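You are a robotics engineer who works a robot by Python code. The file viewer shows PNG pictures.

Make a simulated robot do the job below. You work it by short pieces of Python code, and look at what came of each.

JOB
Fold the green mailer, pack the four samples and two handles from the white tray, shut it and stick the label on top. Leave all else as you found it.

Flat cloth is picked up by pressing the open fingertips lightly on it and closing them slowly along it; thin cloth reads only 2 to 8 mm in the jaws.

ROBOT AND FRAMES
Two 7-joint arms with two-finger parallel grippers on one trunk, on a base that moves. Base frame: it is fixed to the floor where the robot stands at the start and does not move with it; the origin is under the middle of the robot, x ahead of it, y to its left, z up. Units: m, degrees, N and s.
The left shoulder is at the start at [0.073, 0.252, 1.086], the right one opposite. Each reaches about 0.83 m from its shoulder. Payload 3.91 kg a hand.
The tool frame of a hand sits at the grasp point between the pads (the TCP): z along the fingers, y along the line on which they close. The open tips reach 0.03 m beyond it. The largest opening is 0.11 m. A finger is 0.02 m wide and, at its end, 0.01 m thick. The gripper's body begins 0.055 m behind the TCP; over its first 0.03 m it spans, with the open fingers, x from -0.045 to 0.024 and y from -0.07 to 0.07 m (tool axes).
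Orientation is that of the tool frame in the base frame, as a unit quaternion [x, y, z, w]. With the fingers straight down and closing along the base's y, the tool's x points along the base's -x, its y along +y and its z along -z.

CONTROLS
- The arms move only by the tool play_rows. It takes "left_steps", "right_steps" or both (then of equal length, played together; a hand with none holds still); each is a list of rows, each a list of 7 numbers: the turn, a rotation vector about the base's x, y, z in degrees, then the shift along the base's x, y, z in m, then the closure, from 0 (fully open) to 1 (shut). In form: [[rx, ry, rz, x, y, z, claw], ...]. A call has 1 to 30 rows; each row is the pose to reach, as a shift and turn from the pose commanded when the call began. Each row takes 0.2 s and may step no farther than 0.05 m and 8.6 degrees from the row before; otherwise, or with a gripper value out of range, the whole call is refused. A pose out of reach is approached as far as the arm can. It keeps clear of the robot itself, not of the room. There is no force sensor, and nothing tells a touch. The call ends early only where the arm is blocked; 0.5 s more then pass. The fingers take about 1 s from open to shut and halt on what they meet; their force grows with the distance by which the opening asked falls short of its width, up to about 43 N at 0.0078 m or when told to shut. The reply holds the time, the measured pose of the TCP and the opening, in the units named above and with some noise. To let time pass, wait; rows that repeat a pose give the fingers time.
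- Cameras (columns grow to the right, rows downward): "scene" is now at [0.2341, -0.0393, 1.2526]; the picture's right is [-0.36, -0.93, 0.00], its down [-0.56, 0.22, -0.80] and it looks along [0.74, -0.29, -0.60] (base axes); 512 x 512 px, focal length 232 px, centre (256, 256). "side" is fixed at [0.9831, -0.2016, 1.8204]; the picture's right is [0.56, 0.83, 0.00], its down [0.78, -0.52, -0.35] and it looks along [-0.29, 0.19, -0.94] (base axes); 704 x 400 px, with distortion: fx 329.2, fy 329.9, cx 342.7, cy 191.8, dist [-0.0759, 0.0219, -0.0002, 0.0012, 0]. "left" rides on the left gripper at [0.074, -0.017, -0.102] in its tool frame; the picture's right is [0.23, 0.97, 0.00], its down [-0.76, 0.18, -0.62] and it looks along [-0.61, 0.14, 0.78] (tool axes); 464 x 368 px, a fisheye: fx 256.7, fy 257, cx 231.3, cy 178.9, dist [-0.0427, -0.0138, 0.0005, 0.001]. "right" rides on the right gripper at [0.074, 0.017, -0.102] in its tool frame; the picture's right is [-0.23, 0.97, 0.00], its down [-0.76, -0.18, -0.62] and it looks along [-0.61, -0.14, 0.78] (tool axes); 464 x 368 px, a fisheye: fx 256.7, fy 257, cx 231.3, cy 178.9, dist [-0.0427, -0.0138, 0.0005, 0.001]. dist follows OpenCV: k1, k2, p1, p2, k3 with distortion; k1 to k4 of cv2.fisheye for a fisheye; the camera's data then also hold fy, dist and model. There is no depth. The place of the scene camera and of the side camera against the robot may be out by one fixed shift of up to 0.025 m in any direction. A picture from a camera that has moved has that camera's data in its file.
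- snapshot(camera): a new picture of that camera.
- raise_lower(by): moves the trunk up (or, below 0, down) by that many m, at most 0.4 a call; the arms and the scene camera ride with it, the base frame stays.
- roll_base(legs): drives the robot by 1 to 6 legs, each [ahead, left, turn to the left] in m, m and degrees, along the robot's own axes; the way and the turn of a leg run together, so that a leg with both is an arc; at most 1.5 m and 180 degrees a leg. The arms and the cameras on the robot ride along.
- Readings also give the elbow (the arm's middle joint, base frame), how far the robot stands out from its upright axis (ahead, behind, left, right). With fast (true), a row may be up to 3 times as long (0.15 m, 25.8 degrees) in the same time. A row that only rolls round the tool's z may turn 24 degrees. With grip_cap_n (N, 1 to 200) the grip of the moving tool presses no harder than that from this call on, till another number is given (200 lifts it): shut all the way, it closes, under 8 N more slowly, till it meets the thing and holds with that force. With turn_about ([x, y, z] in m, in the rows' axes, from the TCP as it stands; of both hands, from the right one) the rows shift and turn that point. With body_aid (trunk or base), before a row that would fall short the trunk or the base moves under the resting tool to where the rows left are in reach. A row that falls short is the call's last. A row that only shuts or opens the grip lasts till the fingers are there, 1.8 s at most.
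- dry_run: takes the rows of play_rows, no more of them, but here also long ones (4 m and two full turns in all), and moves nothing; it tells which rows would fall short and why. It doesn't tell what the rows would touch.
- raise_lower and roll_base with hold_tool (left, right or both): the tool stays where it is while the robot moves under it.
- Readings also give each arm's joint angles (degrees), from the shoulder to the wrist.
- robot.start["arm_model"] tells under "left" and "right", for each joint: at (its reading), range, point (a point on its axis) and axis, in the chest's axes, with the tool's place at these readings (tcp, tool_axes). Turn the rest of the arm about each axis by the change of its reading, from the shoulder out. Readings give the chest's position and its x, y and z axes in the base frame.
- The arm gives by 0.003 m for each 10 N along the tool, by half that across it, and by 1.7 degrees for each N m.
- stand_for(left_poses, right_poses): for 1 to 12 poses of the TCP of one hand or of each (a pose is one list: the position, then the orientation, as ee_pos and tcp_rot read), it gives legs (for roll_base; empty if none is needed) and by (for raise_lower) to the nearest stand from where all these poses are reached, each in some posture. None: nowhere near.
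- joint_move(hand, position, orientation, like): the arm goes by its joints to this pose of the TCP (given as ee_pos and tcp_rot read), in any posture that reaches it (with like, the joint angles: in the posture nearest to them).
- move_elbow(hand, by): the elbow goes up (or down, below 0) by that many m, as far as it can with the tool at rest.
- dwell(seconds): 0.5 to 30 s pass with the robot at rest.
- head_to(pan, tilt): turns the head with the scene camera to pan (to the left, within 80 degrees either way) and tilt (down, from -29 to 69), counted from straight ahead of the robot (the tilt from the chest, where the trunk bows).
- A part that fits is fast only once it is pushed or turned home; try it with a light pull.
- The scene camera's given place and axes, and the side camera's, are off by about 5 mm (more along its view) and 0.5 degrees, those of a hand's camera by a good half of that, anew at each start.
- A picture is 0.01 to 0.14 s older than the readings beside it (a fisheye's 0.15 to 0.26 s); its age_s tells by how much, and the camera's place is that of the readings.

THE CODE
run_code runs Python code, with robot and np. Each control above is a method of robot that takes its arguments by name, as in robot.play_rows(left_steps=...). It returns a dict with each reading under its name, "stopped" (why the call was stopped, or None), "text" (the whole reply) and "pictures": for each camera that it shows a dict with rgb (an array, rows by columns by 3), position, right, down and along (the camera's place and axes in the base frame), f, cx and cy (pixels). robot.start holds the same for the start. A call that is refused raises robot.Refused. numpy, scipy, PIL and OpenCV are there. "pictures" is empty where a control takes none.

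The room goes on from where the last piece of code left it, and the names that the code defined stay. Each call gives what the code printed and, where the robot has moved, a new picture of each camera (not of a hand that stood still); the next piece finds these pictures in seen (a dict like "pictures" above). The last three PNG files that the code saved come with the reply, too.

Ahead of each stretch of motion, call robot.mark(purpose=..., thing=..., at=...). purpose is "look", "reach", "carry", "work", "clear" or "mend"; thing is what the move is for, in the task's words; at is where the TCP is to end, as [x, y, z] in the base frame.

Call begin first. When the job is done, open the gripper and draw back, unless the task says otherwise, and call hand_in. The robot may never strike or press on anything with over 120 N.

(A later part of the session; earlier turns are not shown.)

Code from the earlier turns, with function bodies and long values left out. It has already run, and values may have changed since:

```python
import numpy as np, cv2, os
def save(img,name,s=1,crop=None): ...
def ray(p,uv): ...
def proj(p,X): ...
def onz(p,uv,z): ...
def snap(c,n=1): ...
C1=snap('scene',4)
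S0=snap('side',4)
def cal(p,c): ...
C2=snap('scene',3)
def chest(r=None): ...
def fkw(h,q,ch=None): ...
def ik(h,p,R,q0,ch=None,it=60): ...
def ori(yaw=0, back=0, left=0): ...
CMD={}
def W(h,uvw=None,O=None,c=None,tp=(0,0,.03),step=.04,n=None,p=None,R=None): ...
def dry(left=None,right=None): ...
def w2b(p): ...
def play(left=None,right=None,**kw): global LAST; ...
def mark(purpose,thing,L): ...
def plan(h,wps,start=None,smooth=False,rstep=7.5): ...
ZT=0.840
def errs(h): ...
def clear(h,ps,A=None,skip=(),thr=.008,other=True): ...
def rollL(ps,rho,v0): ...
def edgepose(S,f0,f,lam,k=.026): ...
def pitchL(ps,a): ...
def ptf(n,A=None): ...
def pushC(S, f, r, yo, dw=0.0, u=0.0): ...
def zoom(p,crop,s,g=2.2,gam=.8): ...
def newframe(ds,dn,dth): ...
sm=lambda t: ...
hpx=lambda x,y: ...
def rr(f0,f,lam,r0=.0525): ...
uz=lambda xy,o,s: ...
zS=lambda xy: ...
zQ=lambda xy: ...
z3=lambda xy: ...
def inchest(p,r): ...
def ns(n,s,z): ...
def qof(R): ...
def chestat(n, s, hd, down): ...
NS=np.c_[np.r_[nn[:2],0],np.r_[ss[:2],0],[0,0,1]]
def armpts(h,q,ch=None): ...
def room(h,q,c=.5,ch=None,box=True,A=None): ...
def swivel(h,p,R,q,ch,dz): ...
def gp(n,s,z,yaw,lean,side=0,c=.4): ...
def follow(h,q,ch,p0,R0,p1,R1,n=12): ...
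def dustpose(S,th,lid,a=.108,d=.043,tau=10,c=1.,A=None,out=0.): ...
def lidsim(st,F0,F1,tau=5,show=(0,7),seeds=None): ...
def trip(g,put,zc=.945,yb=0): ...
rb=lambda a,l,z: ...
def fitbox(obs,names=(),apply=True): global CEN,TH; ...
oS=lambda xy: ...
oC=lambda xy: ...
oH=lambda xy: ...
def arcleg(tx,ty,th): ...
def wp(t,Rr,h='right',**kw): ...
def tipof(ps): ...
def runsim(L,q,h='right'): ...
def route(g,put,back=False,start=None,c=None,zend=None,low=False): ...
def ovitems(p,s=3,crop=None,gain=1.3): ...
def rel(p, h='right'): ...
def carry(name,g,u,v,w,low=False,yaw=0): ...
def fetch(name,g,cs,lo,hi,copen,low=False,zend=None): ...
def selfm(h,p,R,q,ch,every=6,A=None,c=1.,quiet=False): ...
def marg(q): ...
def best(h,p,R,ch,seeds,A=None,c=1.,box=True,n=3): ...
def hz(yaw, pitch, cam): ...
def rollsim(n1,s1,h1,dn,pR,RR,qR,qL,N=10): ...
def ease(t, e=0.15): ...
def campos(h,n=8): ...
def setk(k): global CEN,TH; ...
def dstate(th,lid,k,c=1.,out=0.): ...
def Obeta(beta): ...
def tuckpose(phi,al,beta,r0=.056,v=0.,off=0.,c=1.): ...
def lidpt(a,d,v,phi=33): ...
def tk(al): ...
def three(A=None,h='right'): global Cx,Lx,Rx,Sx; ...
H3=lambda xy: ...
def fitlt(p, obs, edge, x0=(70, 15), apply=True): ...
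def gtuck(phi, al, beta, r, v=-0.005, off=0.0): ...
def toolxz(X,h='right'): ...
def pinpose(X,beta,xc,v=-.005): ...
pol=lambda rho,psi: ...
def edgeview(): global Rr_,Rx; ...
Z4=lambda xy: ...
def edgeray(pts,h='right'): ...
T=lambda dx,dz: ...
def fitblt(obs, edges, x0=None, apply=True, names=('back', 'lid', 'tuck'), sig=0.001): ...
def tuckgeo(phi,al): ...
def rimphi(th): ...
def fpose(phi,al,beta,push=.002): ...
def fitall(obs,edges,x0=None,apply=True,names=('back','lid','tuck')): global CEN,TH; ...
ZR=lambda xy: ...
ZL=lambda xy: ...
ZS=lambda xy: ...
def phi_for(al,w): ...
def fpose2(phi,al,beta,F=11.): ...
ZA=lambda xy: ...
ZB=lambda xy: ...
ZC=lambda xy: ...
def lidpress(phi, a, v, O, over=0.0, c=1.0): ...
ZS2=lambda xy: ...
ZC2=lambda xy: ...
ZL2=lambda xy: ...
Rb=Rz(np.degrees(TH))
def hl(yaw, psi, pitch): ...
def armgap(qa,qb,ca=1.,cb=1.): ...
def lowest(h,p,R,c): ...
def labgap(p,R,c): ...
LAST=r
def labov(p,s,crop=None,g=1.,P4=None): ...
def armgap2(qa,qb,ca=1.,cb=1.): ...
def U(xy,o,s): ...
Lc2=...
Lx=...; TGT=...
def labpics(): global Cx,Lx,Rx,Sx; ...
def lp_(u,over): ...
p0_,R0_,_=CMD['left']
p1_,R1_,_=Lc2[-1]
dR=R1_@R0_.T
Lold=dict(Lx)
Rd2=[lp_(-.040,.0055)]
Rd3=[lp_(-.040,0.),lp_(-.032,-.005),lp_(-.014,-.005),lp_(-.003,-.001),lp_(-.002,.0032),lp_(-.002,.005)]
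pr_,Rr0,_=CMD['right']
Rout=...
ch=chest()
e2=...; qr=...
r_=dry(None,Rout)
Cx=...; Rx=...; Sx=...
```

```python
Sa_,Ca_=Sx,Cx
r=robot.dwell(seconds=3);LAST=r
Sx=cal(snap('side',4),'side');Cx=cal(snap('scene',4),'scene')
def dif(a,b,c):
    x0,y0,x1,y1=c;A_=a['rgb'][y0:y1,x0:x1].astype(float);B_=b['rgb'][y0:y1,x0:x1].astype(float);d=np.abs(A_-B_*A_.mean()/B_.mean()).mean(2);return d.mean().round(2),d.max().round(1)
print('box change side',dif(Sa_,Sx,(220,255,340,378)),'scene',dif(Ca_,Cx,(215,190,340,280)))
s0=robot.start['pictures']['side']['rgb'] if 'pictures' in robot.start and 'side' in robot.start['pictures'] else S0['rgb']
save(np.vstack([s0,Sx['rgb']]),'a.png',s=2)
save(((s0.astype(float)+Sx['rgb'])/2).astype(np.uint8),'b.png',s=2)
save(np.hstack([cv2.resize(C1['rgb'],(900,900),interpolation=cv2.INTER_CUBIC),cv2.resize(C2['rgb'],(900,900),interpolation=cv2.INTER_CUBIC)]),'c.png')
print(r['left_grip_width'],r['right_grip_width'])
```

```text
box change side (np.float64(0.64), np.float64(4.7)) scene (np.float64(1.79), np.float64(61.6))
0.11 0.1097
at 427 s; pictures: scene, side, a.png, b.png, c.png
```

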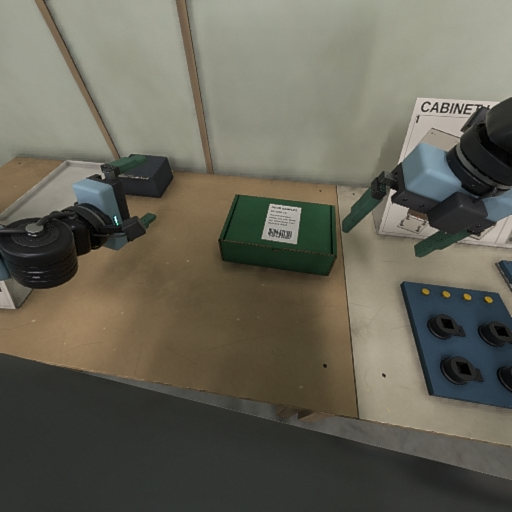

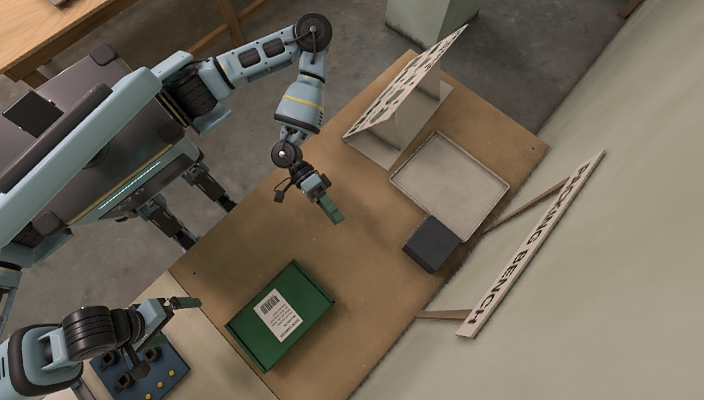

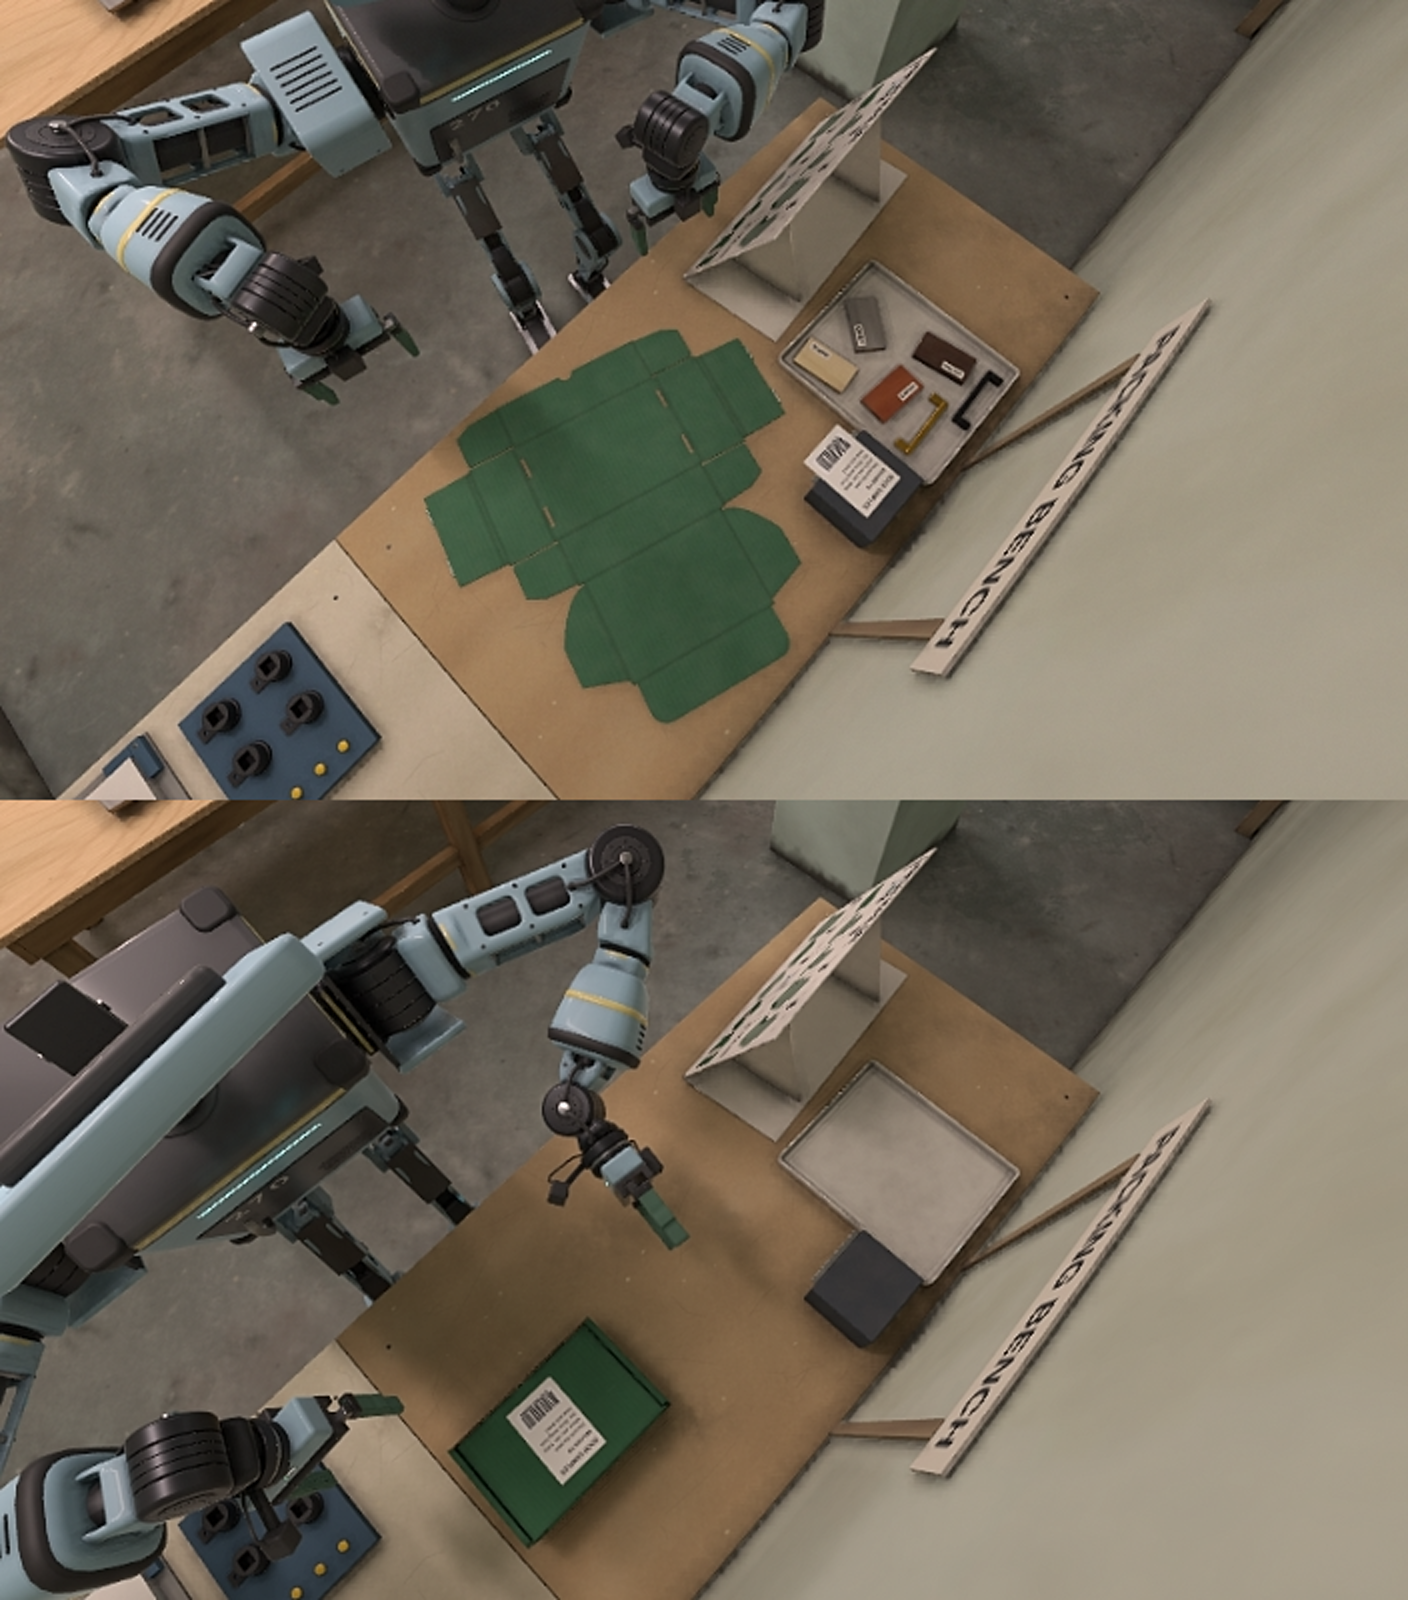

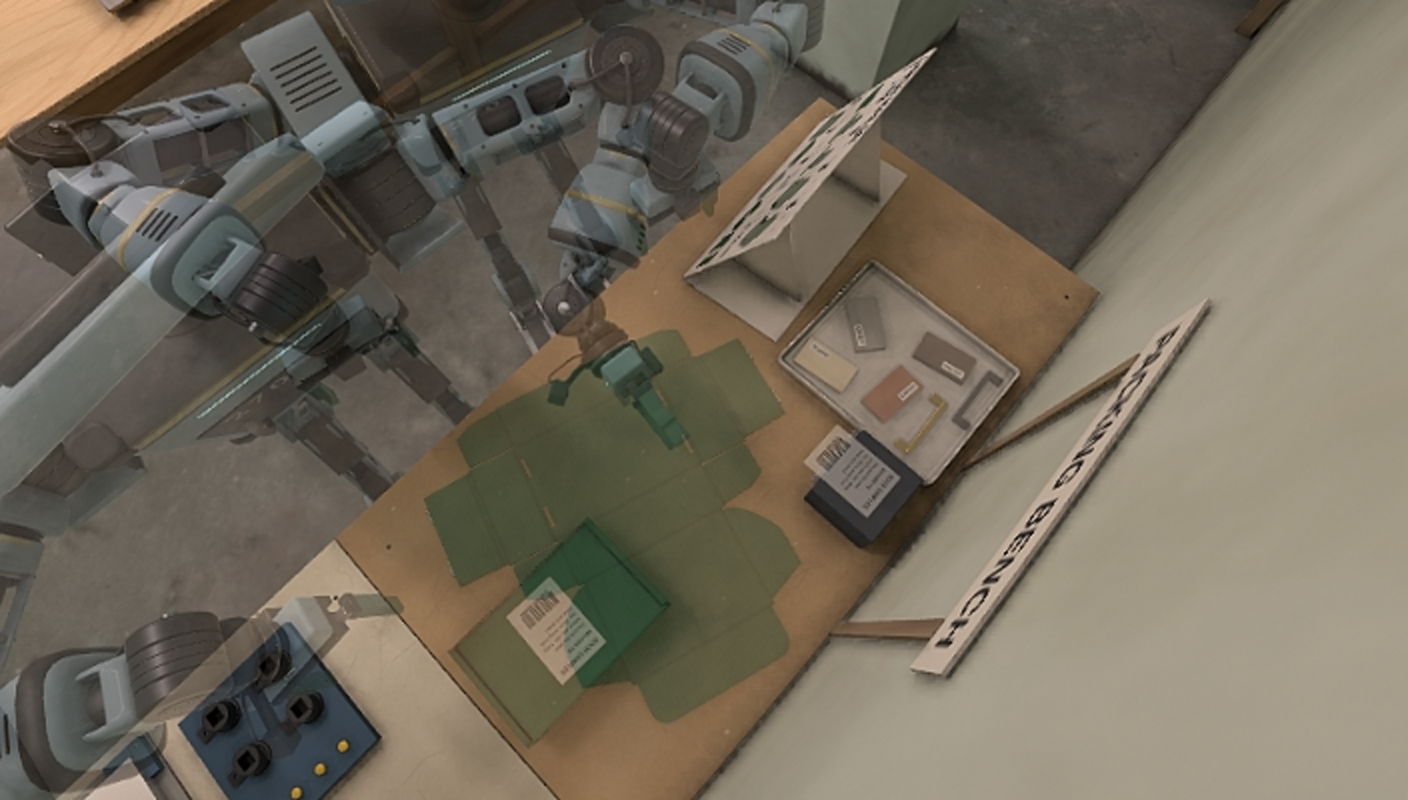

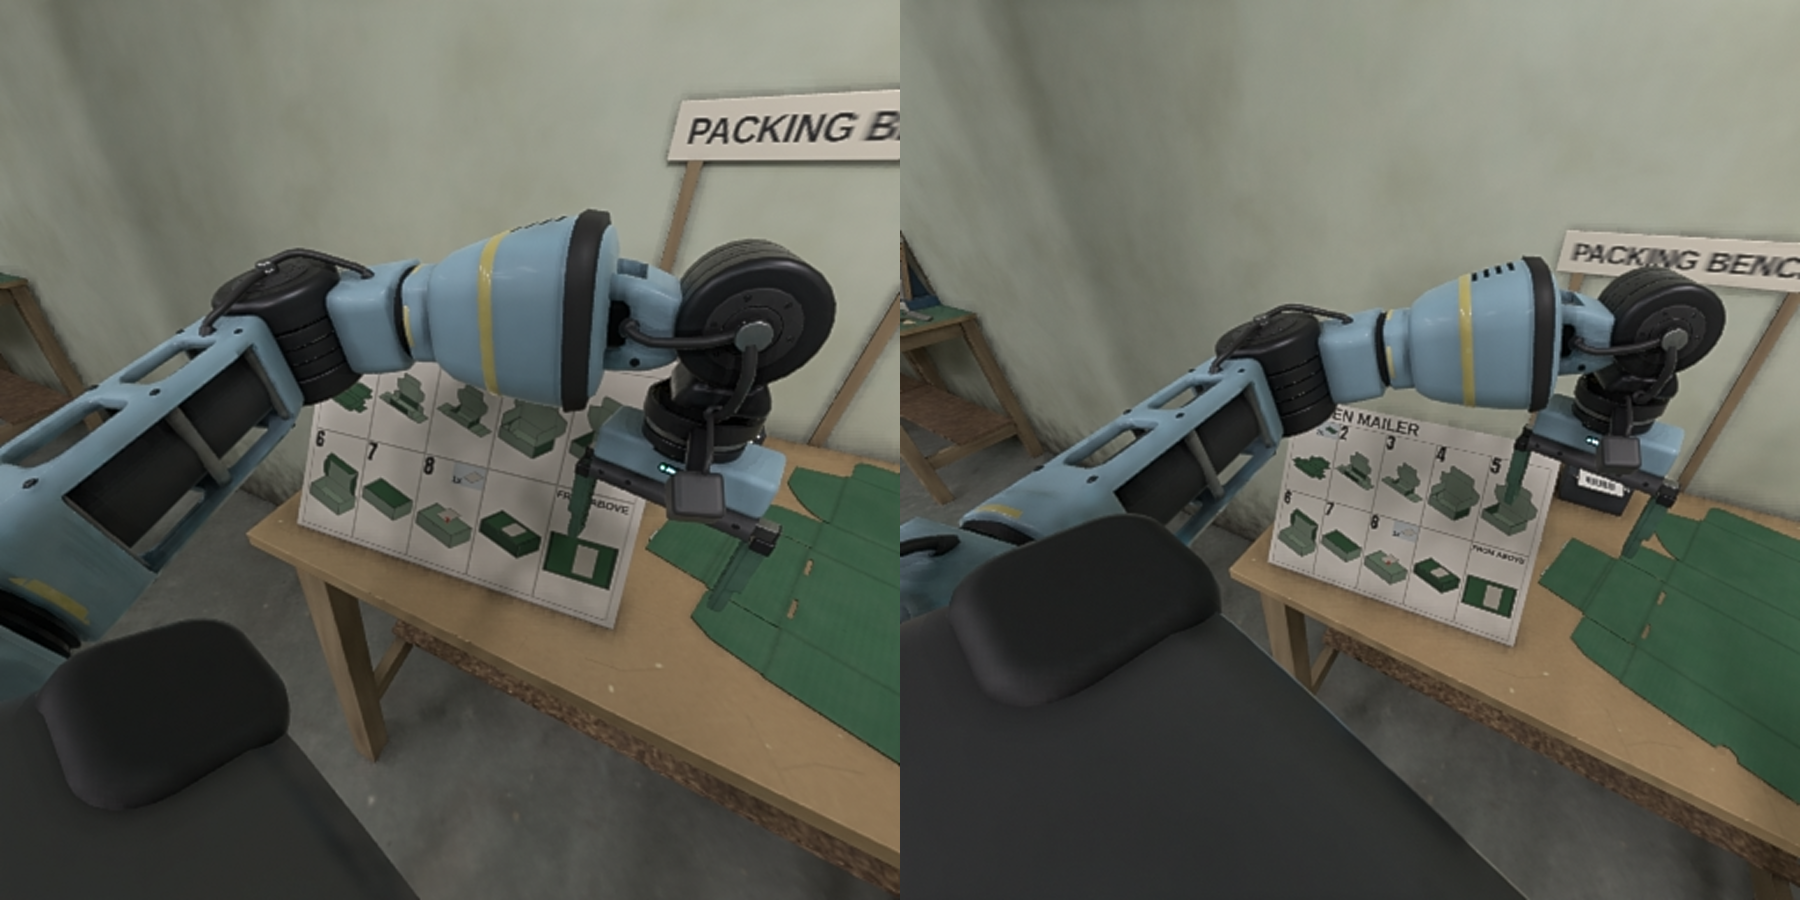

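Request:
hand_in()

```text
Handed in.
```

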